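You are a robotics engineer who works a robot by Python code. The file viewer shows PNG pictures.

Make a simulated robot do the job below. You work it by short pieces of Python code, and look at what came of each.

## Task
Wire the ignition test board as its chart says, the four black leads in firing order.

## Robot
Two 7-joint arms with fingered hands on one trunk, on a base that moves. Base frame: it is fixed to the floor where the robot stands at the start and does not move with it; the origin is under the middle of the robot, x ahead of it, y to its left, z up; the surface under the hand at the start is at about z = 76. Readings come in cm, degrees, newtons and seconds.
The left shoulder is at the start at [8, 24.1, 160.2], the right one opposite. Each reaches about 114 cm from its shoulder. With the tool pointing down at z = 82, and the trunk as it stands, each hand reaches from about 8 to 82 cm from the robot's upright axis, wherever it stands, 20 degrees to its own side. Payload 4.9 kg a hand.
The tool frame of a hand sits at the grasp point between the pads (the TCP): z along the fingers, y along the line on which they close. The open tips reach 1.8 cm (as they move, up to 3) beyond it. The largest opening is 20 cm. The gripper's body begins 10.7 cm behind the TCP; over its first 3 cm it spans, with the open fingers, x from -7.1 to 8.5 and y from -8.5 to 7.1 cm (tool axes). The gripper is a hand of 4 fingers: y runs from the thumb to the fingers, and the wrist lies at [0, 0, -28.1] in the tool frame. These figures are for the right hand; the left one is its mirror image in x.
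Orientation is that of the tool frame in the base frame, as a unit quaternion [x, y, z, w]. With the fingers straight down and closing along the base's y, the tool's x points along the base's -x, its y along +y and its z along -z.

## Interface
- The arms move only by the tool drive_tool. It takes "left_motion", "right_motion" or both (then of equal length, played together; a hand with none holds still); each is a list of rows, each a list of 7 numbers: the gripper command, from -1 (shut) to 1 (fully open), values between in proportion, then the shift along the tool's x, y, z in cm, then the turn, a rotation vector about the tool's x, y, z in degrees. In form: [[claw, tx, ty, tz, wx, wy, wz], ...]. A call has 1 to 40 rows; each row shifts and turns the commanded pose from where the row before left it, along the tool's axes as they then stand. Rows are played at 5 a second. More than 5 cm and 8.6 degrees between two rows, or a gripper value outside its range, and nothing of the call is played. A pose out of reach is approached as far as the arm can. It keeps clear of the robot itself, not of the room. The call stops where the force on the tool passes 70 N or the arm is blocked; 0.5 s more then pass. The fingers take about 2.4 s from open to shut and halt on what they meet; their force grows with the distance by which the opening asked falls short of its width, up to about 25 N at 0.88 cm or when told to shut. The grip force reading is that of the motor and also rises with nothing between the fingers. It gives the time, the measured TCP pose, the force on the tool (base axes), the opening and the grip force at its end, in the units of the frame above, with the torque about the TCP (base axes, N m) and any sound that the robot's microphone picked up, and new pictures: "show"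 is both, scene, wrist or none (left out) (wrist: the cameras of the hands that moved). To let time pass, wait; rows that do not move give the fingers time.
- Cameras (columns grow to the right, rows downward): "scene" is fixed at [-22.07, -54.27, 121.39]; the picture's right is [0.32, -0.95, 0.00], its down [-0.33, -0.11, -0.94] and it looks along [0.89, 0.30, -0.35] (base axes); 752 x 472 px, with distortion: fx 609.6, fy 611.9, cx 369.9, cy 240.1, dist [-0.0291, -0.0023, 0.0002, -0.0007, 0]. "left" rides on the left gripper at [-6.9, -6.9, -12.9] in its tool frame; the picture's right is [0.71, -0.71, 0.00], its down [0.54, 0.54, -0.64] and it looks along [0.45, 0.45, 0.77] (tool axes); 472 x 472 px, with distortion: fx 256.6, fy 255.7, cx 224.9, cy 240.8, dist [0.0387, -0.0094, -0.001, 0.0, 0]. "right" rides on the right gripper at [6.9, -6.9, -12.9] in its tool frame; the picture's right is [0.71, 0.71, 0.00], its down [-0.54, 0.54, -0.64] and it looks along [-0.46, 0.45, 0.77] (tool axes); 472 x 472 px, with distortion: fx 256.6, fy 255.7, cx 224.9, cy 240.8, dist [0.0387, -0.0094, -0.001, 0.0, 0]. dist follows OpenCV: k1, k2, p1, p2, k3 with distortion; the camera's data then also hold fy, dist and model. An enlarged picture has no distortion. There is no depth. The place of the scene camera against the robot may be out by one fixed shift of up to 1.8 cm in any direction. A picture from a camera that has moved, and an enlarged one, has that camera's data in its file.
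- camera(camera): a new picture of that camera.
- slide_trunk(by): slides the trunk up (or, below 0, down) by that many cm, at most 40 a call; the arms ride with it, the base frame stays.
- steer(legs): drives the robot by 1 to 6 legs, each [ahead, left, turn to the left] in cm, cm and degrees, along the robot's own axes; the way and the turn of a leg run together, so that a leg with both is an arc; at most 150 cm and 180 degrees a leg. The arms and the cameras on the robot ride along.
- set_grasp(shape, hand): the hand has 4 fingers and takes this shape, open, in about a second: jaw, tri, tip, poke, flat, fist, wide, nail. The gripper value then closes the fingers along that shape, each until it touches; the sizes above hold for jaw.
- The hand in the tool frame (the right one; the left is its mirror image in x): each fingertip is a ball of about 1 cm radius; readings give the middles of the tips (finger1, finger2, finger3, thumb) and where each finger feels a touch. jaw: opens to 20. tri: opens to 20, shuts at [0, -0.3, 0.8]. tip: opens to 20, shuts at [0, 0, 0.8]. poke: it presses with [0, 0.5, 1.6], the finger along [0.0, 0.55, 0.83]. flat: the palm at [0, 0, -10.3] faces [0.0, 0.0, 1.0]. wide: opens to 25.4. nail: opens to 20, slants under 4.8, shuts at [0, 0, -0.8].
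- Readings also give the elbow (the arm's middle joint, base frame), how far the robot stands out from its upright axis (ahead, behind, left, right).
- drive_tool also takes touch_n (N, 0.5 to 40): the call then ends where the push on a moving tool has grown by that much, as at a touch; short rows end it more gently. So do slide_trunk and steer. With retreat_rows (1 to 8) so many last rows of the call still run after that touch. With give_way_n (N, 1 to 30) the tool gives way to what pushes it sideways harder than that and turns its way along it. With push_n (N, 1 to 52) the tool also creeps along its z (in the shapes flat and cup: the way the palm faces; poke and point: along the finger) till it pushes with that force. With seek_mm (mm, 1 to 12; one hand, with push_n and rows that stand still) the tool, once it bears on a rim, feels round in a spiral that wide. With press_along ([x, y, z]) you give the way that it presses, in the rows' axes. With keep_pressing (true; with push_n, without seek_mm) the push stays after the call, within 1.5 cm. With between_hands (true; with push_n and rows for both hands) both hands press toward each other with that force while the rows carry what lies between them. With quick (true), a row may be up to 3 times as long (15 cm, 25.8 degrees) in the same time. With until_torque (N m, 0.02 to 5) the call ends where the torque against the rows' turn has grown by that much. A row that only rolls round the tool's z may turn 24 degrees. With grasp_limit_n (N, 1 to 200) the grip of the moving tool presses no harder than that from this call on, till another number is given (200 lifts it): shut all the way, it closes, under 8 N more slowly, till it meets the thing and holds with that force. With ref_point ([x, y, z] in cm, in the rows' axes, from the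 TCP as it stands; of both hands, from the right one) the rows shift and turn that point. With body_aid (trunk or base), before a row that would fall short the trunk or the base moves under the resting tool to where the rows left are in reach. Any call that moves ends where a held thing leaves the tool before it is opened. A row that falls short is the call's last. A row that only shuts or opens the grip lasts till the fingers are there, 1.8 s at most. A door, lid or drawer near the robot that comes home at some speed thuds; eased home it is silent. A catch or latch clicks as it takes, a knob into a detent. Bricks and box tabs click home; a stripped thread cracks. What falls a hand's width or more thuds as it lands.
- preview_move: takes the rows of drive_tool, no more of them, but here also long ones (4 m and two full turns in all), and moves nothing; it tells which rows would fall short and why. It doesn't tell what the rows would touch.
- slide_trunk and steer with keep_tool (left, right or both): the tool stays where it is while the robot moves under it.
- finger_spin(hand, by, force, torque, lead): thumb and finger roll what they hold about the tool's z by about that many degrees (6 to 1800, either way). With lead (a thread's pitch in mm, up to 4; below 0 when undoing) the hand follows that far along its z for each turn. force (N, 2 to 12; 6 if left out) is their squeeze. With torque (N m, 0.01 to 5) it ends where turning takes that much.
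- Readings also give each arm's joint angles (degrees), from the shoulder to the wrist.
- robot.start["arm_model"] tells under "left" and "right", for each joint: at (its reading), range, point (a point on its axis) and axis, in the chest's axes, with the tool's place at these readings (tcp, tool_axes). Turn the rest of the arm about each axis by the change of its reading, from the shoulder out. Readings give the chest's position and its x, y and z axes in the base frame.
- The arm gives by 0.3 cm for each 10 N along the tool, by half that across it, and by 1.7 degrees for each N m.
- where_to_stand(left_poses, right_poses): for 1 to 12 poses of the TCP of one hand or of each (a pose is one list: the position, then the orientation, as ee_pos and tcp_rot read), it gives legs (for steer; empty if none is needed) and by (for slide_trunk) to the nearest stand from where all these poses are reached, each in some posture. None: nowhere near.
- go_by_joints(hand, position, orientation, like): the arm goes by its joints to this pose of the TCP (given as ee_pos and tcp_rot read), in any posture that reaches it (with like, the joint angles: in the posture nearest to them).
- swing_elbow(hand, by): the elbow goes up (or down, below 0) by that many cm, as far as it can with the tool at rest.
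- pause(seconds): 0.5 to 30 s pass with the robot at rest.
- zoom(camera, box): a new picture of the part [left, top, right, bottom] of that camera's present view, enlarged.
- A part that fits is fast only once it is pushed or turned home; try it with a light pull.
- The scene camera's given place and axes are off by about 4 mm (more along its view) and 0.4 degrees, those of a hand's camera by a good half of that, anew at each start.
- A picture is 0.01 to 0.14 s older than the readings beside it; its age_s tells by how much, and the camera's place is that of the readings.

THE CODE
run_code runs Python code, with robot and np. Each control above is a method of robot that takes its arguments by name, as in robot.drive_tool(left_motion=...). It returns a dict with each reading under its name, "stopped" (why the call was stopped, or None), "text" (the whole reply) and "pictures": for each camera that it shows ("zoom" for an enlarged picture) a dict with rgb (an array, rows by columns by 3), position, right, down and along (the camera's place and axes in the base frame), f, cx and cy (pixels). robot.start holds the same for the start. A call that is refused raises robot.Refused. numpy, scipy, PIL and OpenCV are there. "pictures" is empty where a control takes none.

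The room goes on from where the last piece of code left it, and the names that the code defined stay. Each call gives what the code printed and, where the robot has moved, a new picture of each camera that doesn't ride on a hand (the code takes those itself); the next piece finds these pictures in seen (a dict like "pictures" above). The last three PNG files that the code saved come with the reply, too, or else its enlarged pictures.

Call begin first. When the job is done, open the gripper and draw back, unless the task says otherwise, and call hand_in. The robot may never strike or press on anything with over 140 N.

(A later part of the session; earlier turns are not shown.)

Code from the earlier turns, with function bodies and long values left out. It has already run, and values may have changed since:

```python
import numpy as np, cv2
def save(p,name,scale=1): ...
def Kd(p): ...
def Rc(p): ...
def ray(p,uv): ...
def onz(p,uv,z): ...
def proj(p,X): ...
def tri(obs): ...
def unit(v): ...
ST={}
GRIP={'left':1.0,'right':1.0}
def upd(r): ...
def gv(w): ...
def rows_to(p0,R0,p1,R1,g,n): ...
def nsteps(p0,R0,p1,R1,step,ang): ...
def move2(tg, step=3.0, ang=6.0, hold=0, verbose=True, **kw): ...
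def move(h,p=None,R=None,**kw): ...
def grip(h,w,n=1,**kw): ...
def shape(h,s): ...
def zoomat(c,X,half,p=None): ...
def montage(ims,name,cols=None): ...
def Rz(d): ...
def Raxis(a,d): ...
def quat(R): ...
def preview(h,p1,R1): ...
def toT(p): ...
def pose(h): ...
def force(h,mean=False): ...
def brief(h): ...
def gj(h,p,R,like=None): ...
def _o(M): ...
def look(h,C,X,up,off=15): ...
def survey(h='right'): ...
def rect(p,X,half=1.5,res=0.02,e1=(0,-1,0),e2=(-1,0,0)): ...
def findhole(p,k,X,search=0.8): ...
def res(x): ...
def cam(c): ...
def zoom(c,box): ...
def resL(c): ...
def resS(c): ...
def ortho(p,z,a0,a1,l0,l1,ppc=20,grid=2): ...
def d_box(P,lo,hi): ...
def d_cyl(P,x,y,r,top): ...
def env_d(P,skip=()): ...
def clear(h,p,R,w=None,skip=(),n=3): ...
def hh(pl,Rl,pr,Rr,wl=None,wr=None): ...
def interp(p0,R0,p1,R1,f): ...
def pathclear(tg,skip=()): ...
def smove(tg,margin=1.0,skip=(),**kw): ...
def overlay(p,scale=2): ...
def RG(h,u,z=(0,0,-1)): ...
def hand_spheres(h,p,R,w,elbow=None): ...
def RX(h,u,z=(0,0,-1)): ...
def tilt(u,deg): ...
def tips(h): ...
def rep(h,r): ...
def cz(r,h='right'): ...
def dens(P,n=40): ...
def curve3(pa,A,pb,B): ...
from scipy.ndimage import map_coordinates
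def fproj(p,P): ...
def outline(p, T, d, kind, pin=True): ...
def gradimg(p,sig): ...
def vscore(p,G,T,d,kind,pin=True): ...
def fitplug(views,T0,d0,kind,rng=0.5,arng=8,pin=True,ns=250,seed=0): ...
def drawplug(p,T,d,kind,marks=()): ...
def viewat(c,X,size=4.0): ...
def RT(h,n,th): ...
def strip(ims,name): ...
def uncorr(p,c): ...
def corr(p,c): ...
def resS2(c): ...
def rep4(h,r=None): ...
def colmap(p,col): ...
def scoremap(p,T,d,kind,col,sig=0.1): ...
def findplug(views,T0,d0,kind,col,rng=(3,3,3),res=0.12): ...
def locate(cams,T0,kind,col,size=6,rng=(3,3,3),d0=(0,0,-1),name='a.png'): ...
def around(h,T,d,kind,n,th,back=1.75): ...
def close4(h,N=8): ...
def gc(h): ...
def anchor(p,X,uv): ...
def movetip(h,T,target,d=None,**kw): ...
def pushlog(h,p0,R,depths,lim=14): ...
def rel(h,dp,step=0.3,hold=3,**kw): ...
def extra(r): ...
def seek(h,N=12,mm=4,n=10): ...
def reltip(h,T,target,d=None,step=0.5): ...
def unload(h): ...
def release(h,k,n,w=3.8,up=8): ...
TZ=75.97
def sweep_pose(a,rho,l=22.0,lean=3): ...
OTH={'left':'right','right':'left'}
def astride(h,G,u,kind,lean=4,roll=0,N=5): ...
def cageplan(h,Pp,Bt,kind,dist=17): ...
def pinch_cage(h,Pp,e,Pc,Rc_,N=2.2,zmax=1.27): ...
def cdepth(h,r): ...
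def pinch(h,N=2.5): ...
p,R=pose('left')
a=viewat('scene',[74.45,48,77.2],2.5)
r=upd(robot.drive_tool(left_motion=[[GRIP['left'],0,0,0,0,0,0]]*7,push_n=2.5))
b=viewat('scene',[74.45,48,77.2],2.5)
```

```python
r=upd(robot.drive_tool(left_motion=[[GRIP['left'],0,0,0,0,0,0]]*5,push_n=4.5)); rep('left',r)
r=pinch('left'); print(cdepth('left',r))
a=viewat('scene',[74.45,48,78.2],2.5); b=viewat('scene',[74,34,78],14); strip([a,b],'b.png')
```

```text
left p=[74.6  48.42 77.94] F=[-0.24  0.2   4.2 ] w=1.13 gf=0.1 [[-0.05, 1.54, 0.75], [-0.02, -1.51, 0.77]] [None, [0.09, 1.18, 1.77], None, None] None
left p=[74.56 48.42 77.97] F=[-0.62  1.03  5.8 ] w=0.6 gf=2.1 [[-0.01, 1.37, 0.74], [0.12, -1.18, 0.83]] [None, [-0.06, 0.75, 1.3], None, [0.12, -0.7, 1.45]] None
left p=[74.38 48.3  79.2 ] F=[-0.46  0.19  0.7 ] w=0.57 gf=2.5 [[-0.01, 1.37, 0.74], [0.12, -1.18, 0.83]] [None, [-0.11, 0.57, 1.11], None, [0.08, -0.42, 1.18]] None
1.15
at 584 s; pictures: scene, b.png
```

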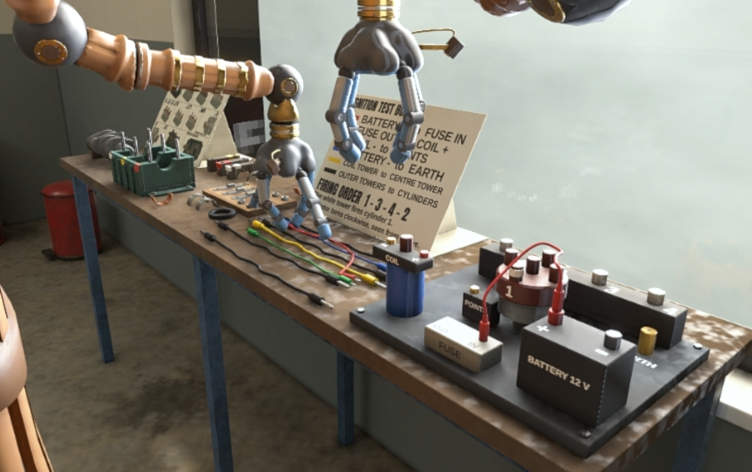

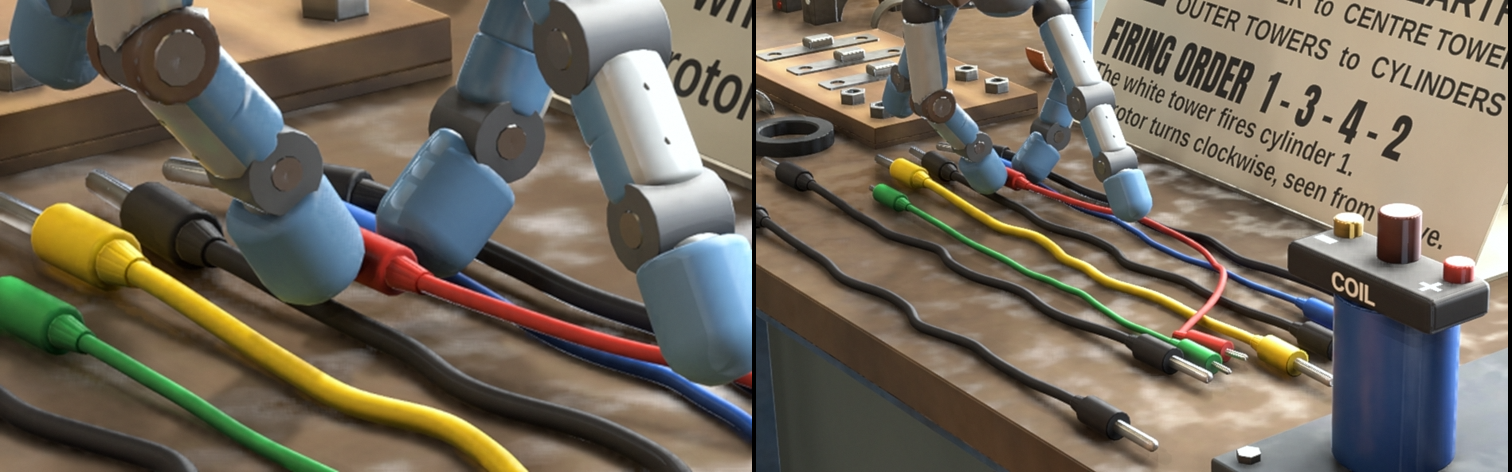

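```python
smove({'right':([74,22,90],RT('right',[0,-1,0],15))},hold=1)
pr=viewat('right',[75,30,78],10); s=viewat('scene',[74,32,78],9)
def skel(p,col):
    from scipy.ndimage import label
    M=colmap(p,col)>0; D=cv2.distanceTransform(M.astype(np.uint8),cv2.DIST_L2,3)
    mx=cv2.dilate(D,np.ones((3,3))); ys,xs=np.nonzero((D>=mx-0.35)&(D>1.2)); return np.stack([xs,ys],1).astype(float)
def cable3(pa,pb,col,lo,hi,step=3):
    A=skel(pa,col)[::step]; B=skel(pb,col); out=[]
    DB=np.full(pb['rgb'].shape[:2],255,np.uint8); DB[B[:,1].astype(int),B[:,0].astype(int)]=0; DB=cv2.distanceTransform(DB,cv2.DIST_L2,3)
    for a in A:
        o,v=ray(pa,a); zs=np.arange(lo[2],hi[2],0.04); P=o+v*((zs-o[2])/v[2])[:,None]; P=P[((P>=lo)&(P<=hi)).all(1)]
        if len(P)<2: continue
        uv=fproj(pb,P); e=map_coordinates(DB,[uv[:,1],uv[:,0]],order=1,cval=99)
        if e.min()<1.0: out.append(P[e.argmin()])
    return np.array(out)
K=cable3(pr,s,'red',np.array([66,20,76.1]),np.array([84,46,83]))
for l in range(23,44,2):
    k=K[np.abs(K[:,1]-l)<0.5]
    if len(k): print(l,np.median(k,0),len(k))
strip([pr,s],'a.png'); rep('left',upd(robot.pause(seconds=0.5)))
```

```text
right p=[73.81 22.19 90.06] F=[-0.12 -0.19 -0.9 ] w=7.01 gf=0.2 q=[17.6, 34.7, -77.6, 84.4, 41.7, -79.1, -76.7] err=0.28cm 0.6deg
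23 [69.55 22.97 77.38] 6
25 [72.1  24.94 76.3 ] 9
27 [75.23 27.26 76.94] 3
29 [76.58 29.07 76.76] 6
31 [77.44 31.23 76.62] 5
33 [77.72 33.05 76.82] 5
35 [77.77 34.87 76.86] 3
37 [77.55 36.86 77.04] 4
41 [76.22 41.11 77.22] 4
left p=[74.33 48.31 79.22] F=[0.46 0.4  0.5 ] w=0.57 gf=3.1 [[-0.01, 1.37, 0.74], [0.12, -1.18, 0.83]] [None, [-0.09, 0.62, 1.2], None, [0.09, -0.37, 1.17]] None
at 587 s; pictures: scene, a.png
```

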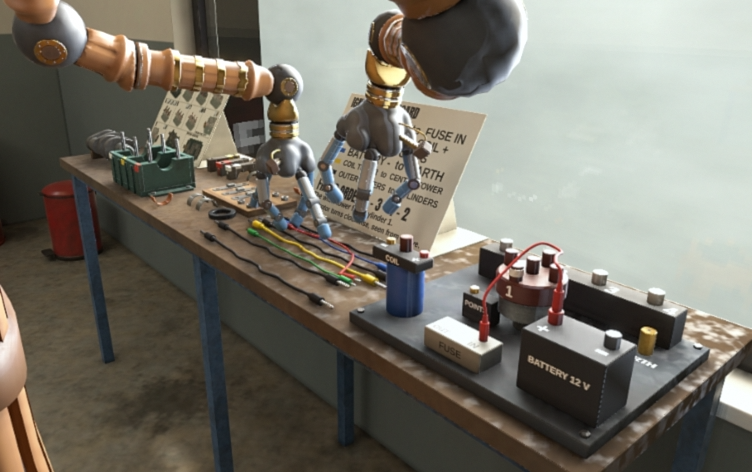

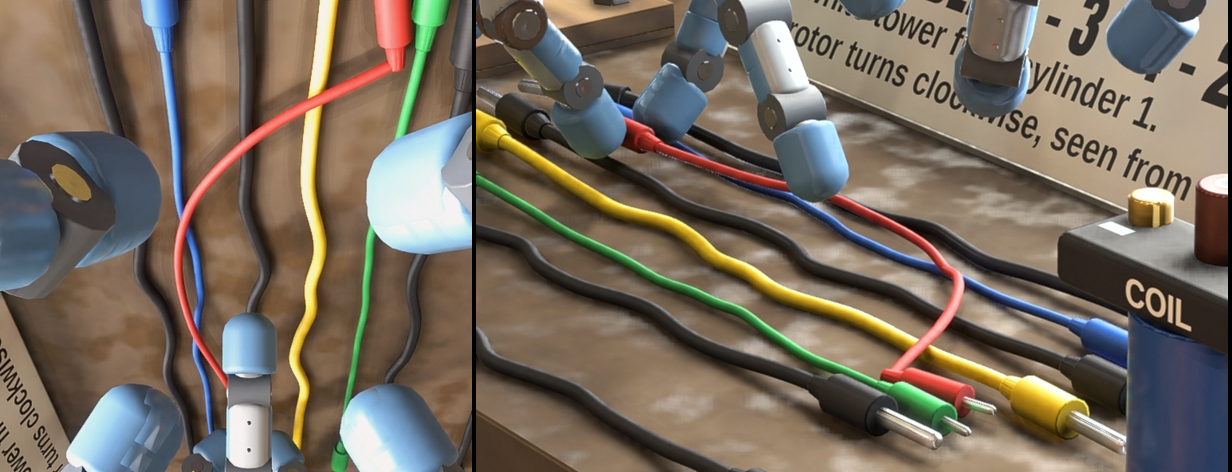

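```python
e=unit([69.6-73,22.9-50.3,0])
for H in (7,9):
  for yaw in (0,25,45,65):
    out=[]
    for dist,th in ((16,10),(13,25),(13,35),(10,30),(10,40)):
        Pl=np.array([73,50.3,TZ+H+1.3]); Rl=RX('left',Rz(-yaw)@e); Rr=RT('right',e,th); Pr=Pl+e*dist; Pr[2]=TZ+0.7+1.13+0.8*np.cos(np.radians(th))+2.65*np.sin(np.radians(th))
        out.append((dist,th,round(min(hh(Pl,Rl,Pr,Rr,0.6,5.5),hh(Pl,Rl,Pr,Rr,0.6,0)),1),round(0.9+(H-0.9)*(1-dist/27.5)-1.1-(Pr[2]-TZ-0.6),1)))
    print(H,yaw,out)
```

```text
7 0 [(16, 10, 0.8, np.float64(-0.1)), (13, 25, 1.5, np.float64(-0.1)), (13, 35, 1.5, np.float64(-0.4)), (10, 30, 0.3, np.float64(0.4)), (10, 40, 1.5, np.float64(0.1))]
7 25 [(16, 10, -0.9, np.float64(-0.1)), (13, 25, -1.3, np.float64(-0.1)), (13, 35, -1.1, np.float64(-0.4)), (10, 30, -1.8, np.float64(0.4)), (10, 40, -1.4, np.float64(0.1))]
7 45 [(16, 10, 3.7, np.float64(-0.1)), (13, 25, 2.8, np.float64(-0.1)), (13, 35, 3.1, np.float64(-0.4)), (10, 30, 1.8, np.float64(0.4)), (10, 40, 2.1, np.float64(0.1))]
7 65 [(16, 10, 5.1, np.float64(-0.1)), (13, 25, 4.5, np.float64(-0.1)), (13, 35, 5.3, np.float64(-0.4)), (10, 30, 2.4, np.float64(0.4)), (10, 40, 3.1, np.float64(0.1))]
9 0 [(16, 10, -0.5, np.float64(0.7)), (13, 25, 0.4, np.float64(1.0)), (13, 35, 1.6, np.float64(0.7)), (10, 30, -1.0, np.float64(1.7)), (10, 40, 0.4, np.float64(1.4))]
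9 25 [(16, 10, -0.6, np.float64(0.7)), (13, 25, -1.0, np.float64(1.0)), (13, 35, -0.8, np.float64(0.7)), (10, 30, -1.4, np.float64(1.7)), (10, 40, -1.1, np.float64(1.4))]
9 45 [(16, 10, 4.1, np.float64(0.7)), (13, 25, 3.4, np.float64(1.0)), (13, 35, 3.6, np.float64(0.7)), (10, 30, 2.4, np.float64(1.7)), (10, 40, 2.9, np.float64(1.4))]
9 65 [(16, 10, 5.2, np.float64(0.7)), (13, 25, 5.4, np.float64(1.0)), (13, 35, 6.1, np.float64(0.7)), (10, 30, 3.4, np.float64(1.7)), (10, 40, 4.1, np.float64(1.4))]
at 587 s; pictures: none, as the robot has not moved
```

```python
Rr=RT('right',e,30); grip('right',6.5,n=1)
Pl=np.array([72.5,49.3,TZ+9+1.3]); Rl=RX('left',Rz(50)@e)
smove({'right':([73,31,87.5],Rr)},margin=0.5,verbose=False)
print(pathclear({'left':(Pl,Rl)}))
r=move('left',Pl,Rl,step=0.7,ang=5,hold=1,verbose=False); rep('left',r)
pr=viewat('right',[73,38,80],8); s=viewat('scene',[73,38,80],9)
strip([pr,s],'a.png')
```

```text
(1.81, 'left table f=0.05')
left p=[72.59 49.32 86.28] F=[ 0.45 -0.55  0.2 ] w=0.57 gf=2.1 [[-0.11, 1.35, 0.83], [0.12, -1.18, 0.83]] [None, [0.0, 0.68, 1.1], None, [0.03, -0.38, 1.21]] None
at 592 s; pictures: scene, a.png
```

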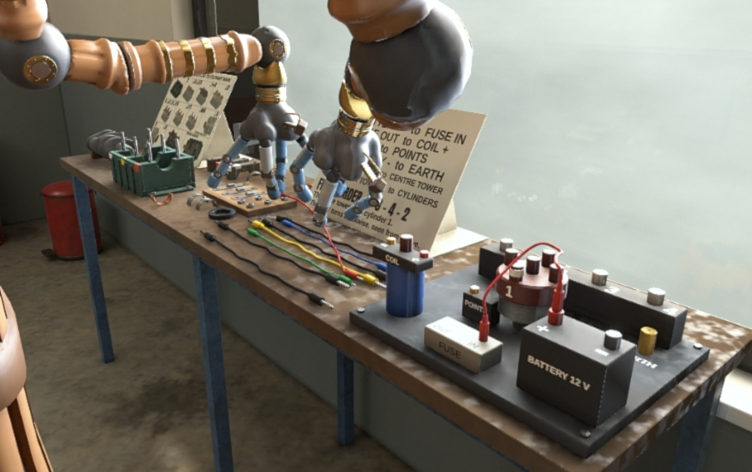

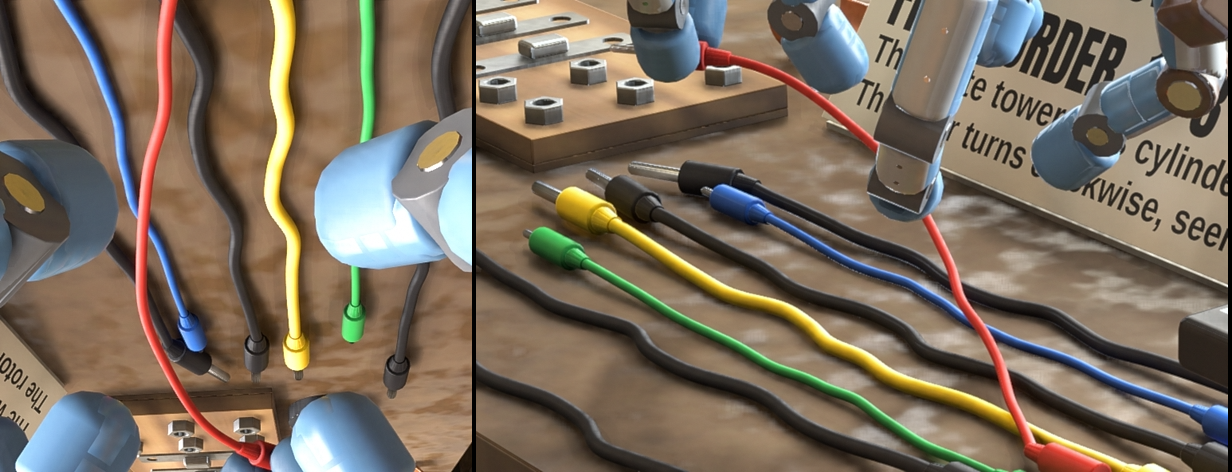

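```python
K=cable3(pr,s,'red',np.array([66,25,76.1]),np.array([84,49,88]))
for l in range(27,48,2):
    k=K[np.abs(K[:,1]-l)<0.6]
    if len(k): print(l,np.median(k,0),len(k))
```

```text
31 [73.96 30.81 77.82] 11
33 [74.46 32.84 78.34] 17
35 [75.39 35.18 79.24] 14
37 [75.88 36.79 79.9 ] 11
43 [76.33 43.15 82.66] 6
45 [75.73 44.88 83.62] 6
47 [74.6  46.89 84.48] 4
at 592 s; pictures: none, as the robot has not moved
```

```python
def cage_opts(h,pts,ns,w=5.0,ths=(15,25,35)):
    o=OTH[h]; Po,Ro=pose(o); out=[]
    for C in pts:
        for n in ns:
            for th in ths:
                R=RT(h,n,th); P=np.array(C)+0.9*R[:,2]; zmin=TZ+0.65+1.13+0.8*np.cos(np.radians(th))+(1+w/2)*0.707*np.sin(np.radians(th))
                lift=max(0,zmin-P[2]); P[2]+=lift
                f=(lambda w_:hh(Po,Ro,P,R,0.6,w_)) if h=='right' else (lambda w_:hh(P,R,Po,Ro,w_,0.6))
                env=clear(h,P,R,w,skip=('table',),n=1)[0]
                out.append((round(min(f(w),f(0)),2),round(0.9-lift,2),env,np.round(C,1).tolist(),np.round(n,2).tolist(),th,P,R))
    return sorted(out,key=lambda t:-min(t[0],2*t[1],t[2][0]))
O=cage_opts('right',[(75.85,36.8,79.9),(76.05,38,80.4),(76.25,39.5,81.1),(76.35,41,81.7)],[(-0.2,-1,0),(0,-1,0),(-0.5,-1,0)])
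for o in O[:6]: print(o[:6])
```

```text
(0.6, np.float64(0.46), (7.17, 'chart'), [75.8, 36.8, 79.9], [-0.5, -1.0, 0.0], 25)
(1.11, np.float64(0.24), (7.49, 'chart'), [75.8, 36.8, 79.9], [-0.5, -1.0, 0.0], 35)
(0.32, np.float64(0.24), (7.58, 'chart'), [75.8, 36.8, 79.9], [-0.2, -1.0, 0.0], 35)
(0.22, np.float64(0.24), (6.64, 'chart'), [75.8, 36.8, 79.9], [0, -1, 0], 35)
(0.22, np.float64(0.74), (7.31, 'chart'), [76.0, 38.0, 80.4], [-0.5, -1.0, 0.0], 35)
(-0.01, np.float64(0.46), (7.64, 'chart'), [75.8, 36.8, 79.9], [-0.2, -1.0, 0.0], 25)
at 592 s; pictures: none, as the robot has not moved
```

```python
Pl,Rl=pose('left'); Rl=Rz(25)@Rl
r=move('left',Pl+[-0.5,0,0.3],Rl,ang=6,verbose=False); rep('left',r)
O=cage_opts('right',[(76.3,38,80.5),(76.5,39.3,81.1)],[(-0.2,-1,0),(-0.4,-1,0)],w=5.5,ths=(25,32))
print(O[0][:6]); P,R=O[0][6:]
GRIP['right']=gv(5.5)
if not r['stopped'] and O[0][0]>0.8:
    print(pathclear({'right':(P,R)}))
    r=smove({'right':(P,R)},margin=0.2,step=2,hold=1,verbose=False); a=cam('right')
    r=grip('right',0,n=1,grasp_limit_n=200); rep4('right',r); rep('left',r)
    strip([a,cam('right'),viewat('scene',[74,40,81],10)],'a.png')
```

```text
STOPPED stopped in row 5 (left hand): the held thing left the tool; the commanded pose is now the measured one
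left p=[72.17 49.44 86.53] F=[-0.36  0.02  0.3 ] w=0.02 gf=2.5 [[-0.06, 0.97, 0.91], [0.0, -0.74, 0.92]] None stopped in row 5 (left hand): the held thing left the tool; the commanded pose is now the measured one
(2.28, 0.9, (7.16, 'chart'), [76.3, 38.0, 80.5], [-0.2, -1.0, 0.0], 25)
at 594 s; pictures: scene
```

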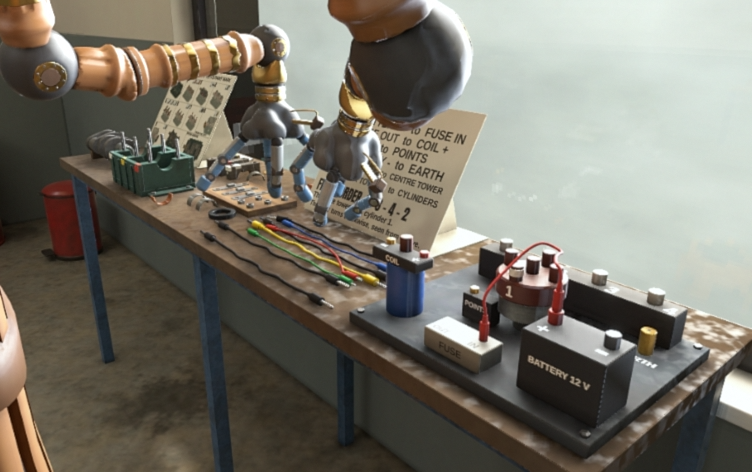

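```python
grip('left',1.8,n=2,grasp_limit_n=200)
smove({'left':([70,56,100],RX('left',[0,-1,0])),'right':([70,24,100],RT('right',[0,-1,0],15))})
def topview(name='a.png',h='right',C=(70,33,120),X=(71,36,76)):
    p,R=look(h,C,X,[0,-1,0] if h=='right' else [0,1,0]); smove({h:(p,R)},hold=2,verbose=False)
    p=cam(h); save(ortho(p,76.6,55,90,8,66,24),name); return p
smove({'left':([66,68,104],None)})
grip('right',20,n=2); p=topview(); save(zoom('scene',[190,190,410,330]),'b.png',1.5)
```

```text
left p=[ 69.87  55.99 100.12] F=[0.  0.  1.9] w=1.7 gf=0.0 q=[87.7, 39.8, -87.3, 106.7, 41.4, -104.5, 10.8] err=0.18cm 0.3deg
right p=[ 69.76  23.98 100.04] F=[-1.61  0.54  0.3 ] w=5.37 gf=0.0 q=[17.1, 35.2, -75.2, 98.7, 41.3, -91.6, -67.7] err=0.24cm 0.3deg
left p=[ 66.04  67.81 103.83] F=[ 0.77 -0.7   0.1 ] w=1.7 gf=0.1 q=[94.7, 45.4, -82.7, 104.0, 47.0, -105.0, 0.0] err=0.26cm 0.1deg
at 604 s; pictures: scene, a.png, b.png
```

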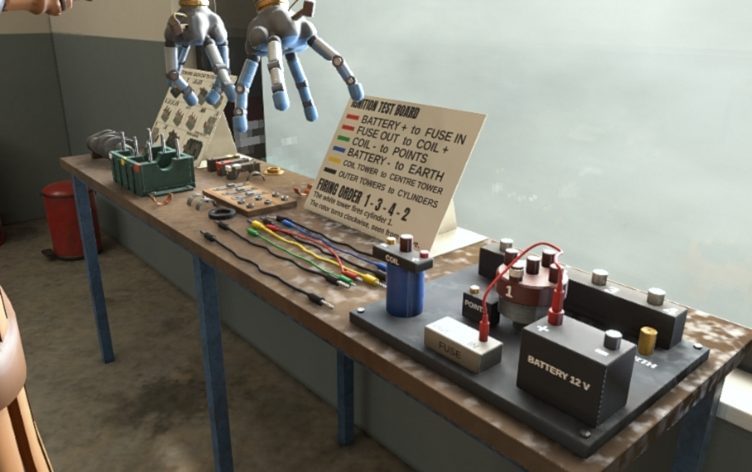

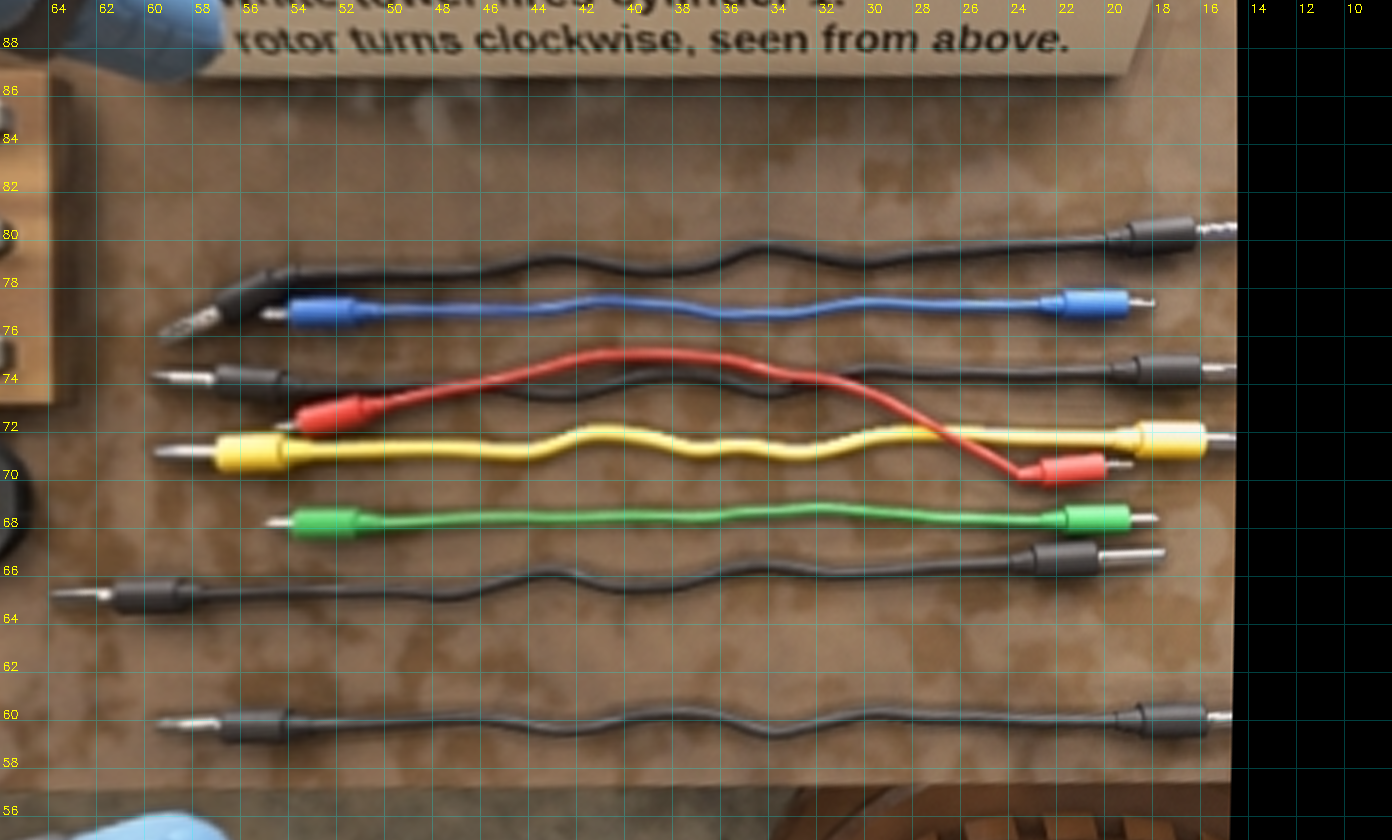

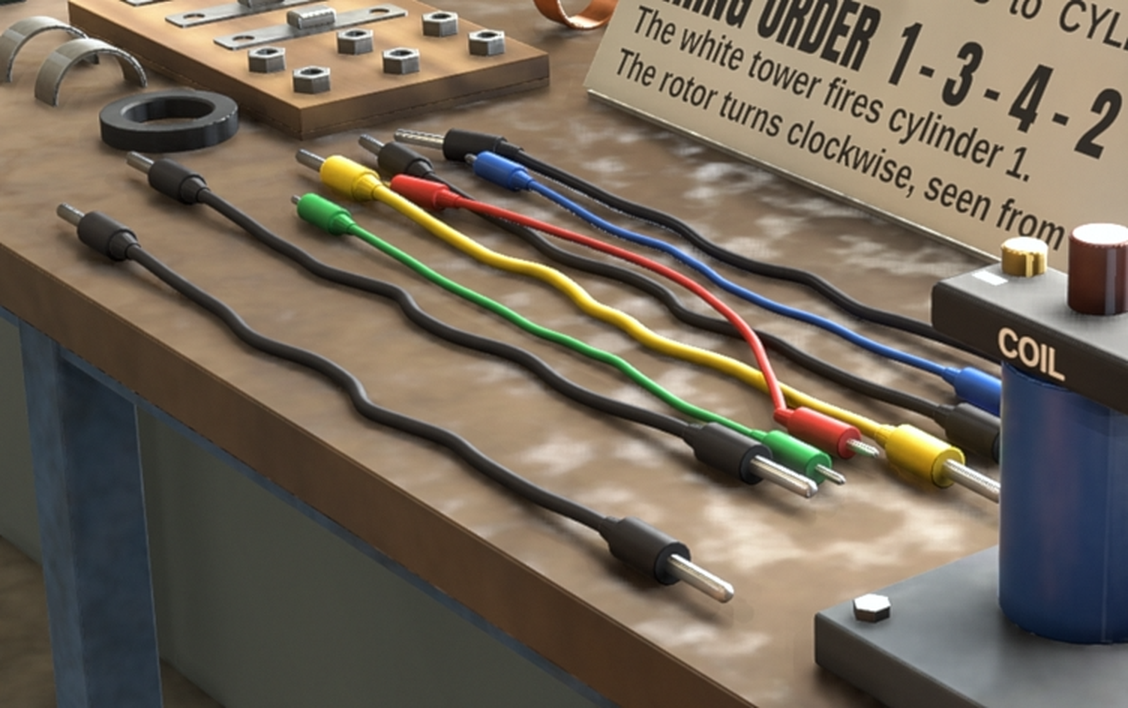

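```python
p,R=look('right',[70,26,104],[74,37,76],[0,-1,0],off=18); smove({'right':(p,R)},hold=2)
pr=viewat('right',[74,37,77],12); s=viewat('scene',[74,37,77.5],8)
K=cable3(pr,s,'red',np.array([68,24,76.0]),np.array([80,52,81]),step=2)
for l in range(25,50,2):
    k=K[np.abs(K[:,1]-l)<0.7]
    if len(k): print(l,np.median(k,0),len(k))
Ky=cable3(pr,s,'yellow',np.array([68,24,75.5]),np.array([80,52,79]),step=2); print('yellow z',np.percentile(Ky[:,2],[25,50,75]))
strip([pr,s],'a.png')
```

```text
right p=[71.59 35.42 91.36] F=[-0.16  1.42 -0.2 ] w=19.83 gf=0.0 q=[-14.1, 46.8, -74.4, 67.5, 36.1, -84.2, -56.5] err=0.39cm 0.5deg
27 [72.37 27.63 76.86] 2
29 [73.08 28.97 76.84] 13
31 [73.97 31.1  76.76] 21
33 [74.18 32.81 76.96] 14
35 [74.87 35.37 76.8 ] 7
37 [75.01 36.81 76.76] 14
39 [75.21 38.94 76.6 ] 16
41 [75.16 40.83 76.56] 10
43 [74.69 43.08 76.62] 8
45 [74.21 44.65 76.72] 6
47 [73.82 46.71 76.72] 10
49 [73.43 49.06 76.68] 5
yellow z [76.38 76.38 76.42]
at 606 s; pictures: scene, a.png
```

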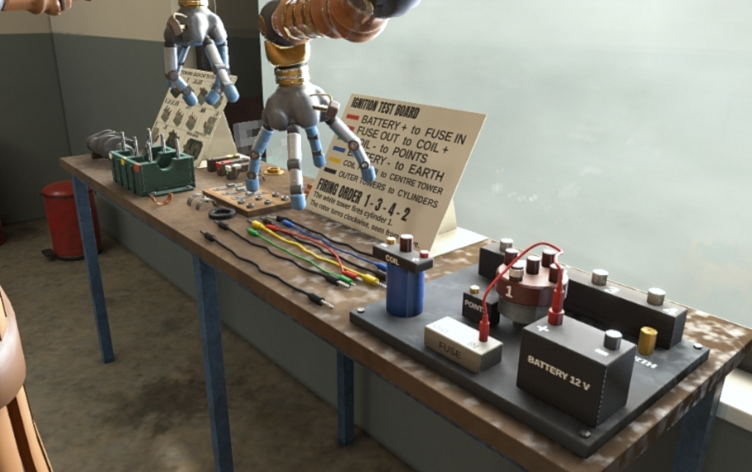

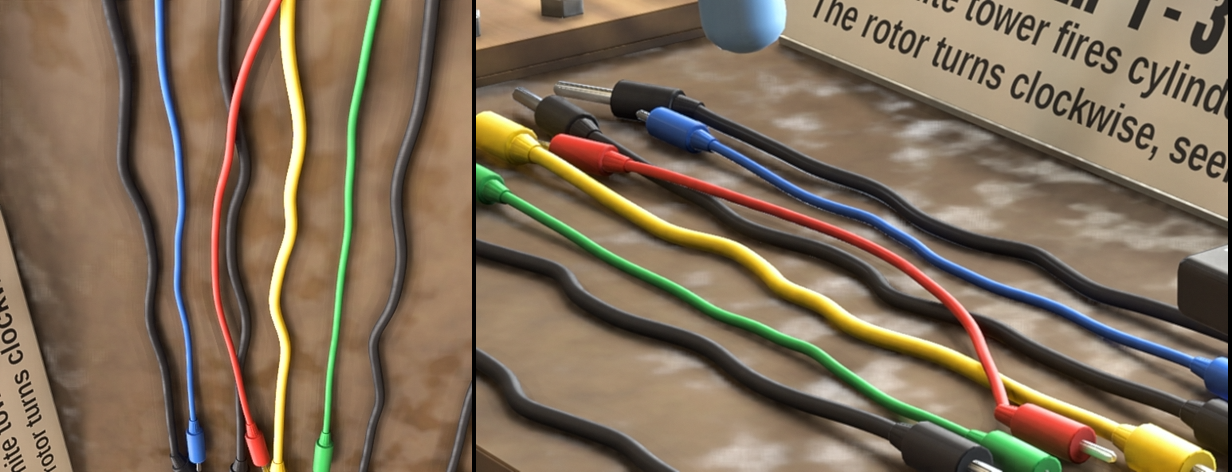

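```python
R=RX('right',[0.05,-1,0],tilt([0,-1,0],3))
smove({'right':([72,24,98],R)})
shape('right','tip'); grip('right',1.8,n=6,grasp_limit_n=200)
def ortholook(h,X,name='a.png',half=7,z=76.6):
    p=viewat(h,X,half+1.5); im=ortho(p,z,X[0]-half,X[0]+half,X[1]-half-1,X[1]+half+1,45,1); save(im,name); return p
smove({'right':([70.5,24.5,84],R)},hold=2)
ortholook('right',[70,21,76.6],'a.png')
P=np.array([70.35,21.0,79.6]); print(clear('right',P-[0,0,1.6],R))
move('right',P,R,step=1,hold=2)
r=upd(robot.drive_tool(right_motion=[[GRIP['right'],0,0,0,0,0,0]]*8,push_n=2)); rep('right',r)
strip([viewat('right',[70,21,76.8],4),viewat('scene',[70,21,77.5],4)],'b.png')
```

```text
right p=[71.97 24.06 97.78] F=[-0.79  0.92  0.2 ] w=19.83 gf=0.0 q=[4.6, 52.1, -84.6, 84.4, 51.2, -93.5, -104.9] err=0.23cm 0.4deg
right p=[70.48 24.54 84.22] F=[ 0.48 -0.99 -0.2 ] w=1.81 gf=0.0 q=[-0.2, 45.8, -87.8, 69.3, 46.5, -79.9, -108.8] err=0.22cm 0.2deg
[(0.23, 'table'), (1.26, 'board'), (1.7, 'coil-')]
right p=[70.41 20.95 79.71] F=[ 0.39  0.7  -0.2 ] w=1.81 gf=0.0 q=[3.4, 42.8, -90.1, 67.0, 44.2, -75.9, -111.7] err=0.13cm 0.3deg
right p=[70.34 21.02 79.11] F=[ 0.55 -0.72  0.2 ] w=1.81 gf=0.0 [[-0.05, 1.83, 0.83], [0.0, -1.89, 0.86]] None None
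at 619 s; pictures: scene, a.png, b.png
```

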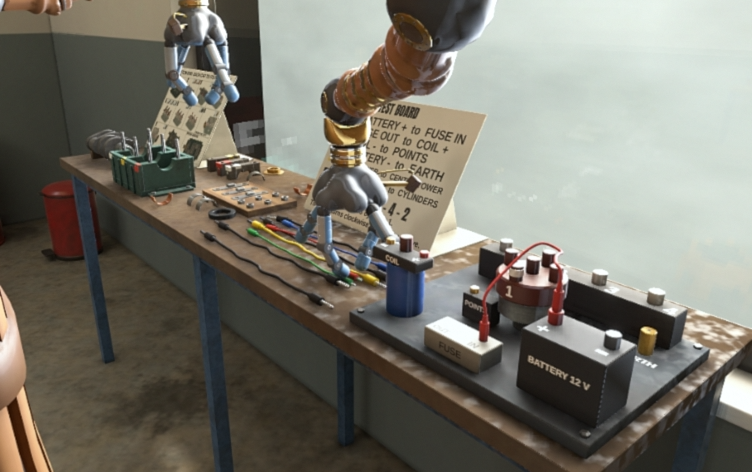

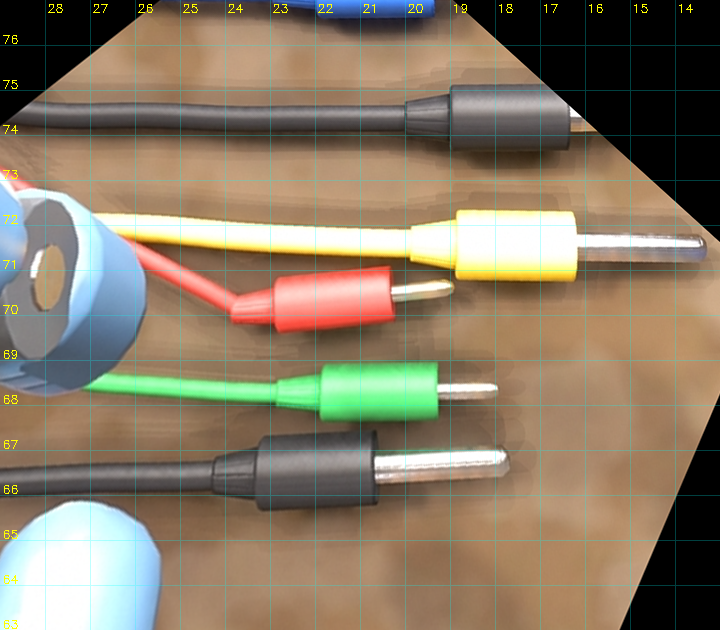

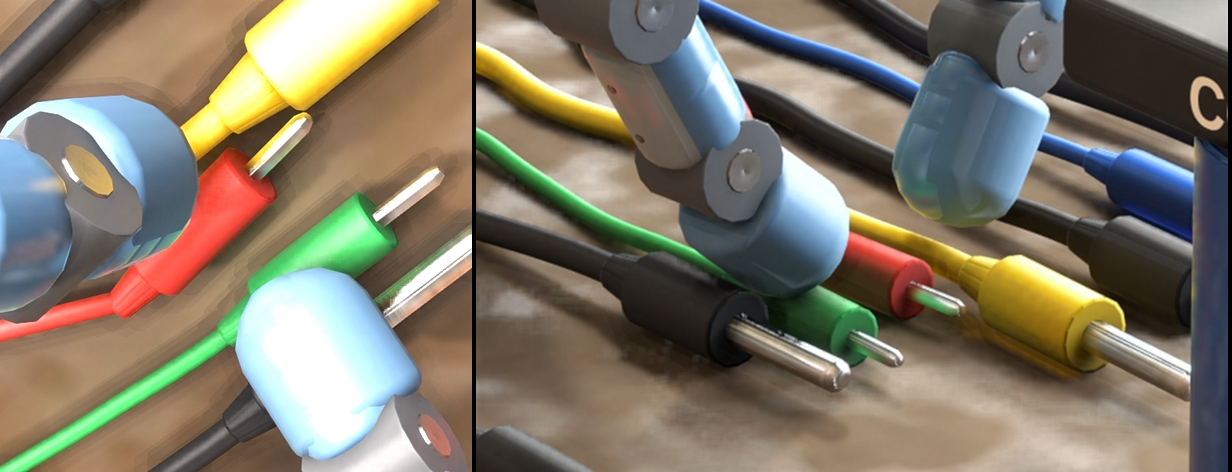

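```python
import inspect
pr=cam('right'); ps=cam('scene'); pl=cam('left')
save(ps,'a.png',2)
save(ortho(pr,76.6,63,80,12,30,45,1),'b.png')
save(ortho(pl,76.6,55,90,8,72,22,2),'c.png')
print(brief('right')); print(brief('left'))
```

```text
right p=[70.34 21.02 79.11] F=[ 0.55 -0.72  0.2 ] w=1.81 gf=0.0 q=[2.9, 42.5, -90.0, 66.1, 44.2, -75.2, -111.9]
left p=[ 66.07  67.93 103.85] F=[0.05 0.5  0.1 ] w=1.7 gf=0.0 q=[94.7, 45.4, -82.7, 104.0, 47.0, -105.0, 0.0]
at 619 s; pictures: a.png, b.png, c.png
```

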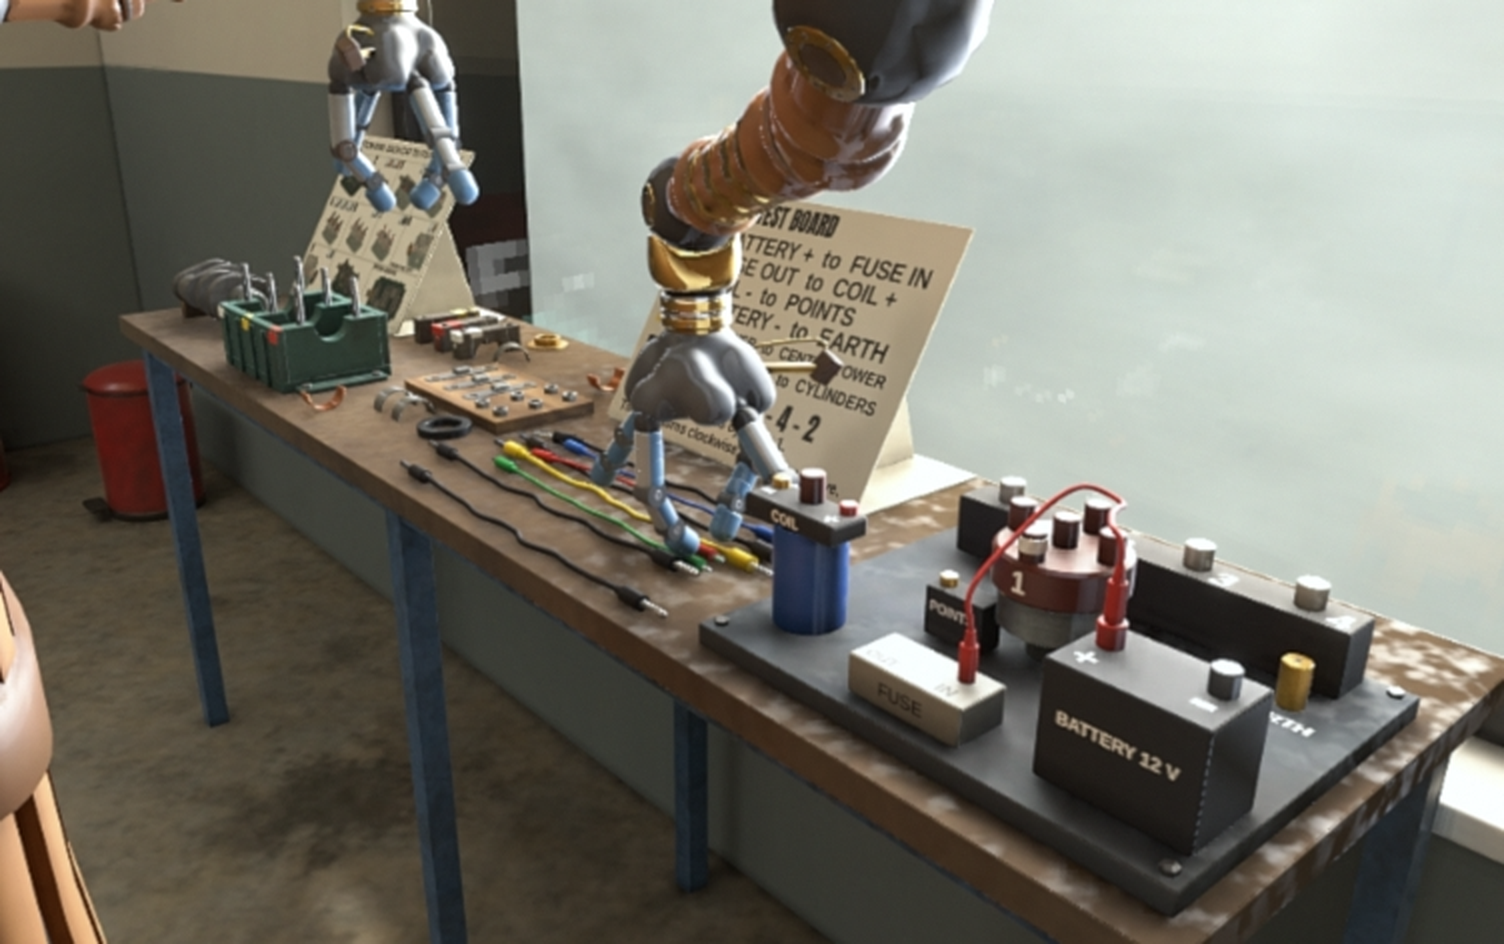

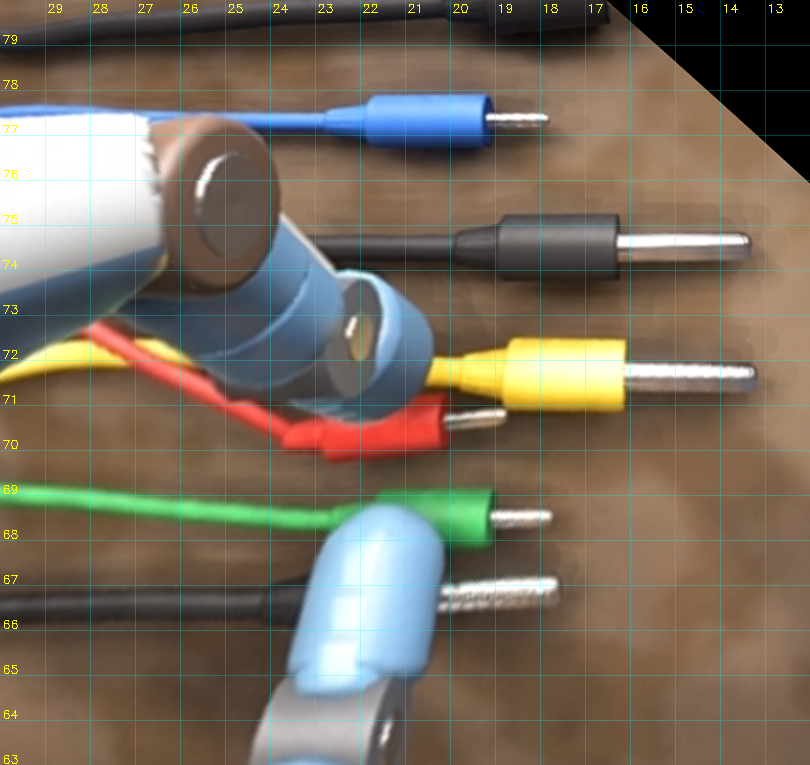

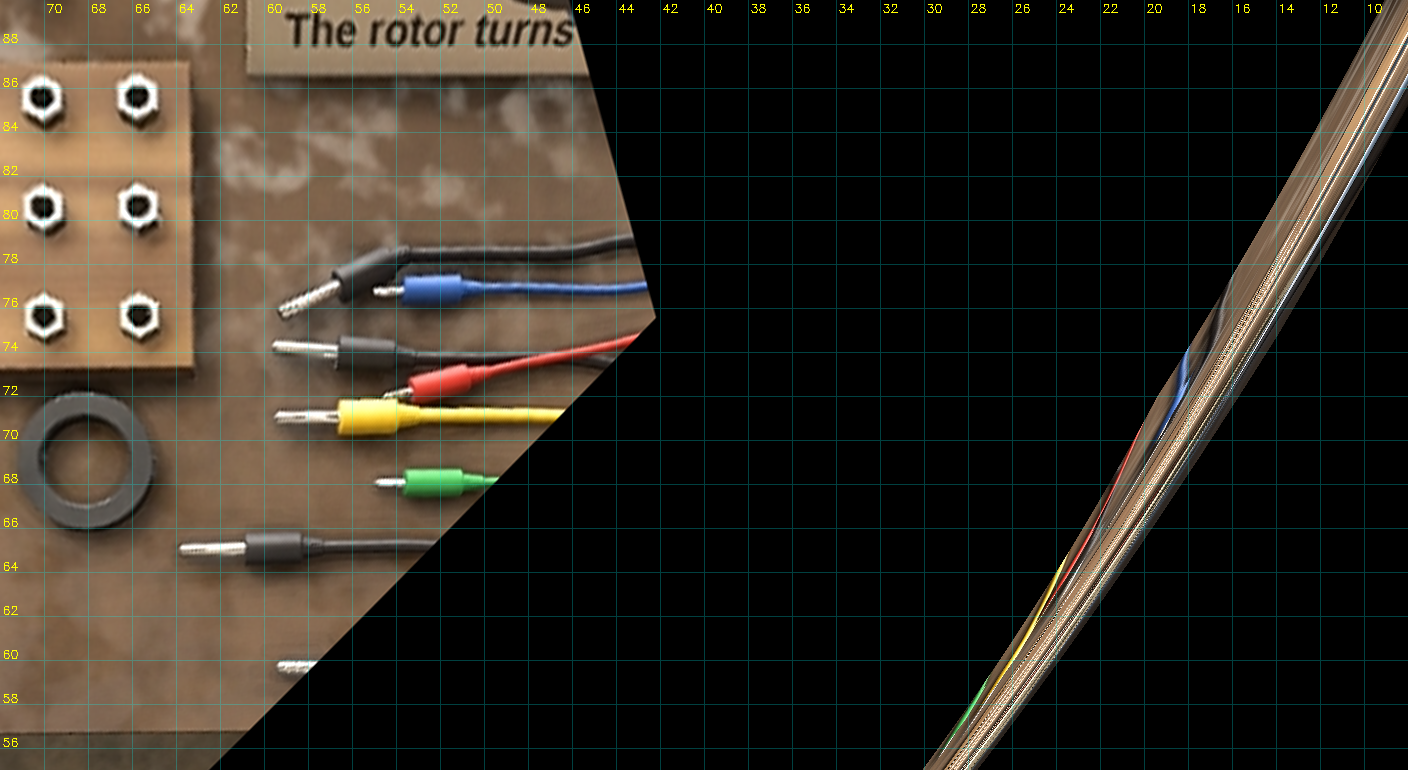

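```python
h='right'
print(np.round(ST['right_fingertips'],2).tolist())
r=upd(robot.drive_tool(right_motion=[[GRIP[h],0,0,0,0,0,0]]*4,push_n=2)); rep4(h,r)
rows=[[gv(w),0,0,0,0,0,0] for w in np.linspace(2.2,6,8)]+[[gv(6),0,0,0,0,0,0]]*2; GRIP[h]=gv(6)
r=upd(robot.drive_tool(right_motion=rows,push_n=2)); rep4(h,r)
pr=cam('right'); save(ortho(pr,76.6,63,80,12,30,45,1),'b.png')
```

```text
[[14.63, 0.01, -1.3], [-0.05, 1.83, 0.83], [-14.62, 0.0, -1.29], [0.0, -1.89, 0.86]]
right p=[70.32 20.98 78.95] F=[0.65 0.86 3.  ] w=1.81 gf=0.0 [[14.63, 0.01, -1.3], [0.07, 1.76, 0.69], [-14.62, 0.0, -1.29], [0.0, -1.89, 0.86]] [None, [-0.63, 1.82, 1.68], None, None]
right p=[70.4  21.02 79.17] F=[ 0.77 -0.12  2.2 ] w=5.93 gf=0.1 [[14.63, 0.01, -1.3], [0.07, 4.02, 0.98], [-14.62, 0.0, -1.29], [-0.01, -3.89, 0.73]] [None, [-0.26, 4.28, 1.81], None, None]
at 624 s; pictures: scene, b.png
```

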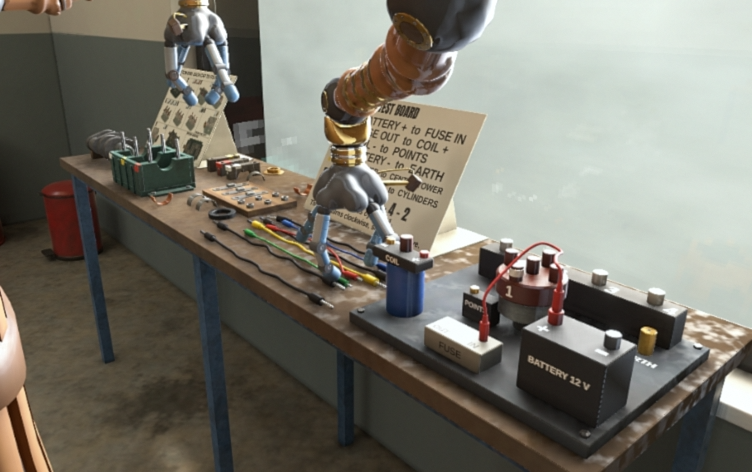

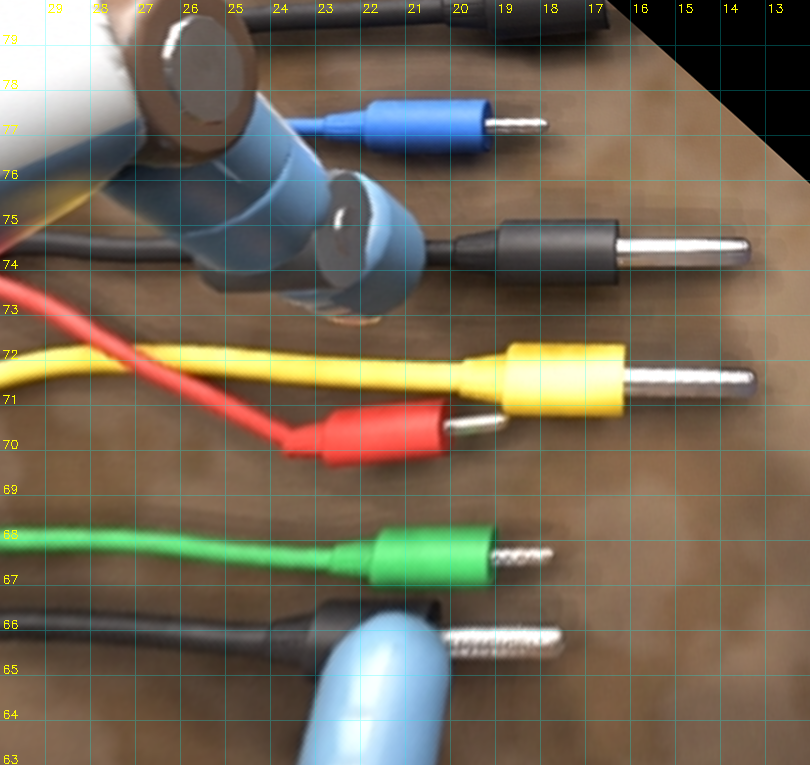

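```python
h='right'
p,R=pose(h)
move(h,p+[0,0,1.2],R,step=0.6,verbose=False)
grip(h,0.5,n=4)
move(h,[69.85,24.2,79.3],R,step=1,hold=3,verbose=False)
r=move(h,[69.85,24.2,78.35],R,step=0.3,hold=2,verbose=False); rep4(h,r)
r=upd(robot.drive_tool(right_motion=[[GRIP[h],0,0,0,0,0,0]]*6,push_n=2)); rep4(h,r)
pr=cam('right'); save(ortho(pr,76.6,63,80,12,30,45,1),'b.png')
```

```text
right p=[69.85 24.5  78.54] F=[0.15 0.33 0.9 ] w=0.5 gf=0.0 [[14.63, 0.01, -1.3], [0.06, 1.17, 0.82], [-14.49, -0.02, -1.21], [0.0, -1.14, 0.83]] None
right p=[69.72 24.37 78.11] F=[ 0.59 -1.75  1.4 ] w=0.42 gf=0.0 [[14.63, 0.01, -1.3], [0.06, 1.17, 0.82], [-14.49, -0.02, -1.21], [0.0, -1.14, 0.83]] None
at 631 s; pictures: scene, b.png
```

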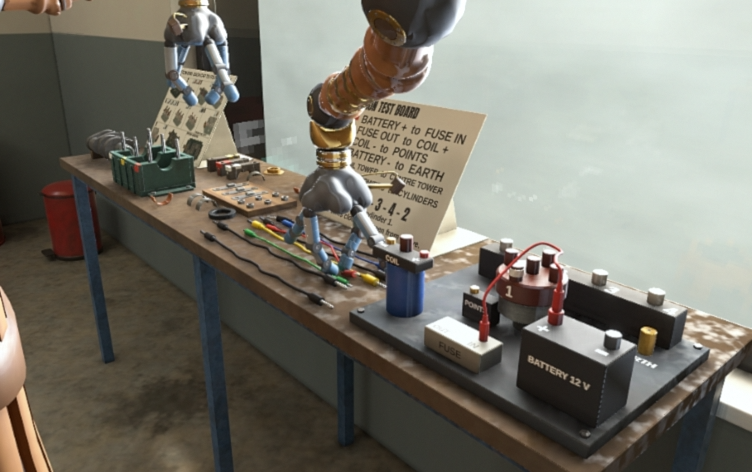

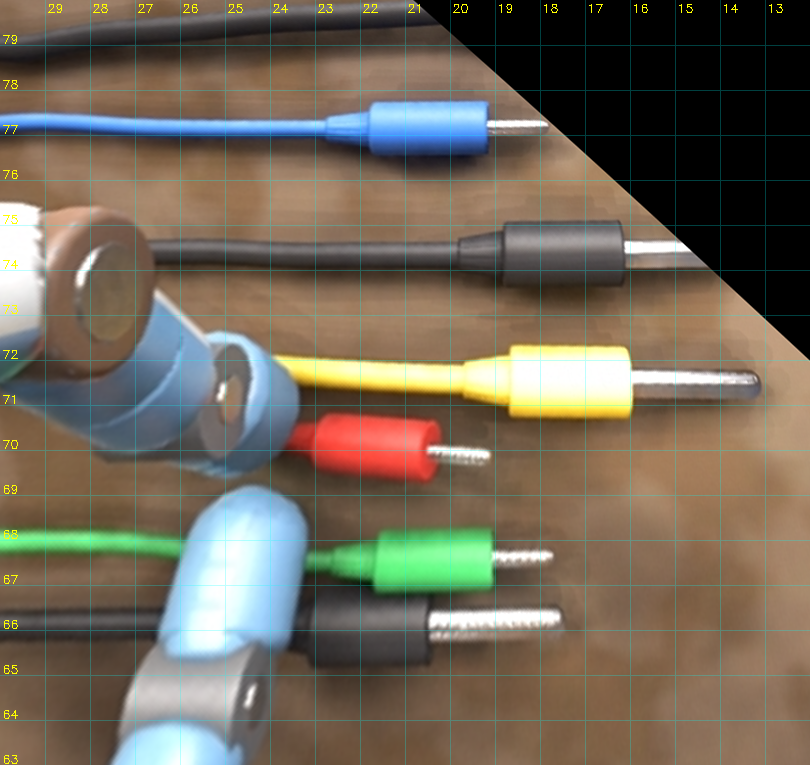

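```python
h='right'
p,R=pose(h)
ws=np.linspace(0.9,2.6,6); d=R.T@np.array([0.45,0,0])/6
rows=[[gv(w),*d,0,0,0] for w in ws]+[[gv(2.6),0,0,0,0,0,0]]*3; GRIP[h]=gv(2.6)
r=upd(robot.drive_tool(right_motion=[[float(x) for x in q] for q in rows],push_n=1.5)); rep4(h,r)
pr=cam('right'); save(ortho(pr,76.6,63,80,12,30,45,1),'b.png')
```

```text
right p=[70.16 24.25 78.19] F=[0.77 0.47 1.4 ] w=2.61 gf=0.0 [[14.63, 0.01, -1.3], [-0.01, 2.16, 0.85], [-14.49, -0.02, -1.21], [0.01, -2.45, 0.84]] None
at 638 s; pictures: scene, b.png
```

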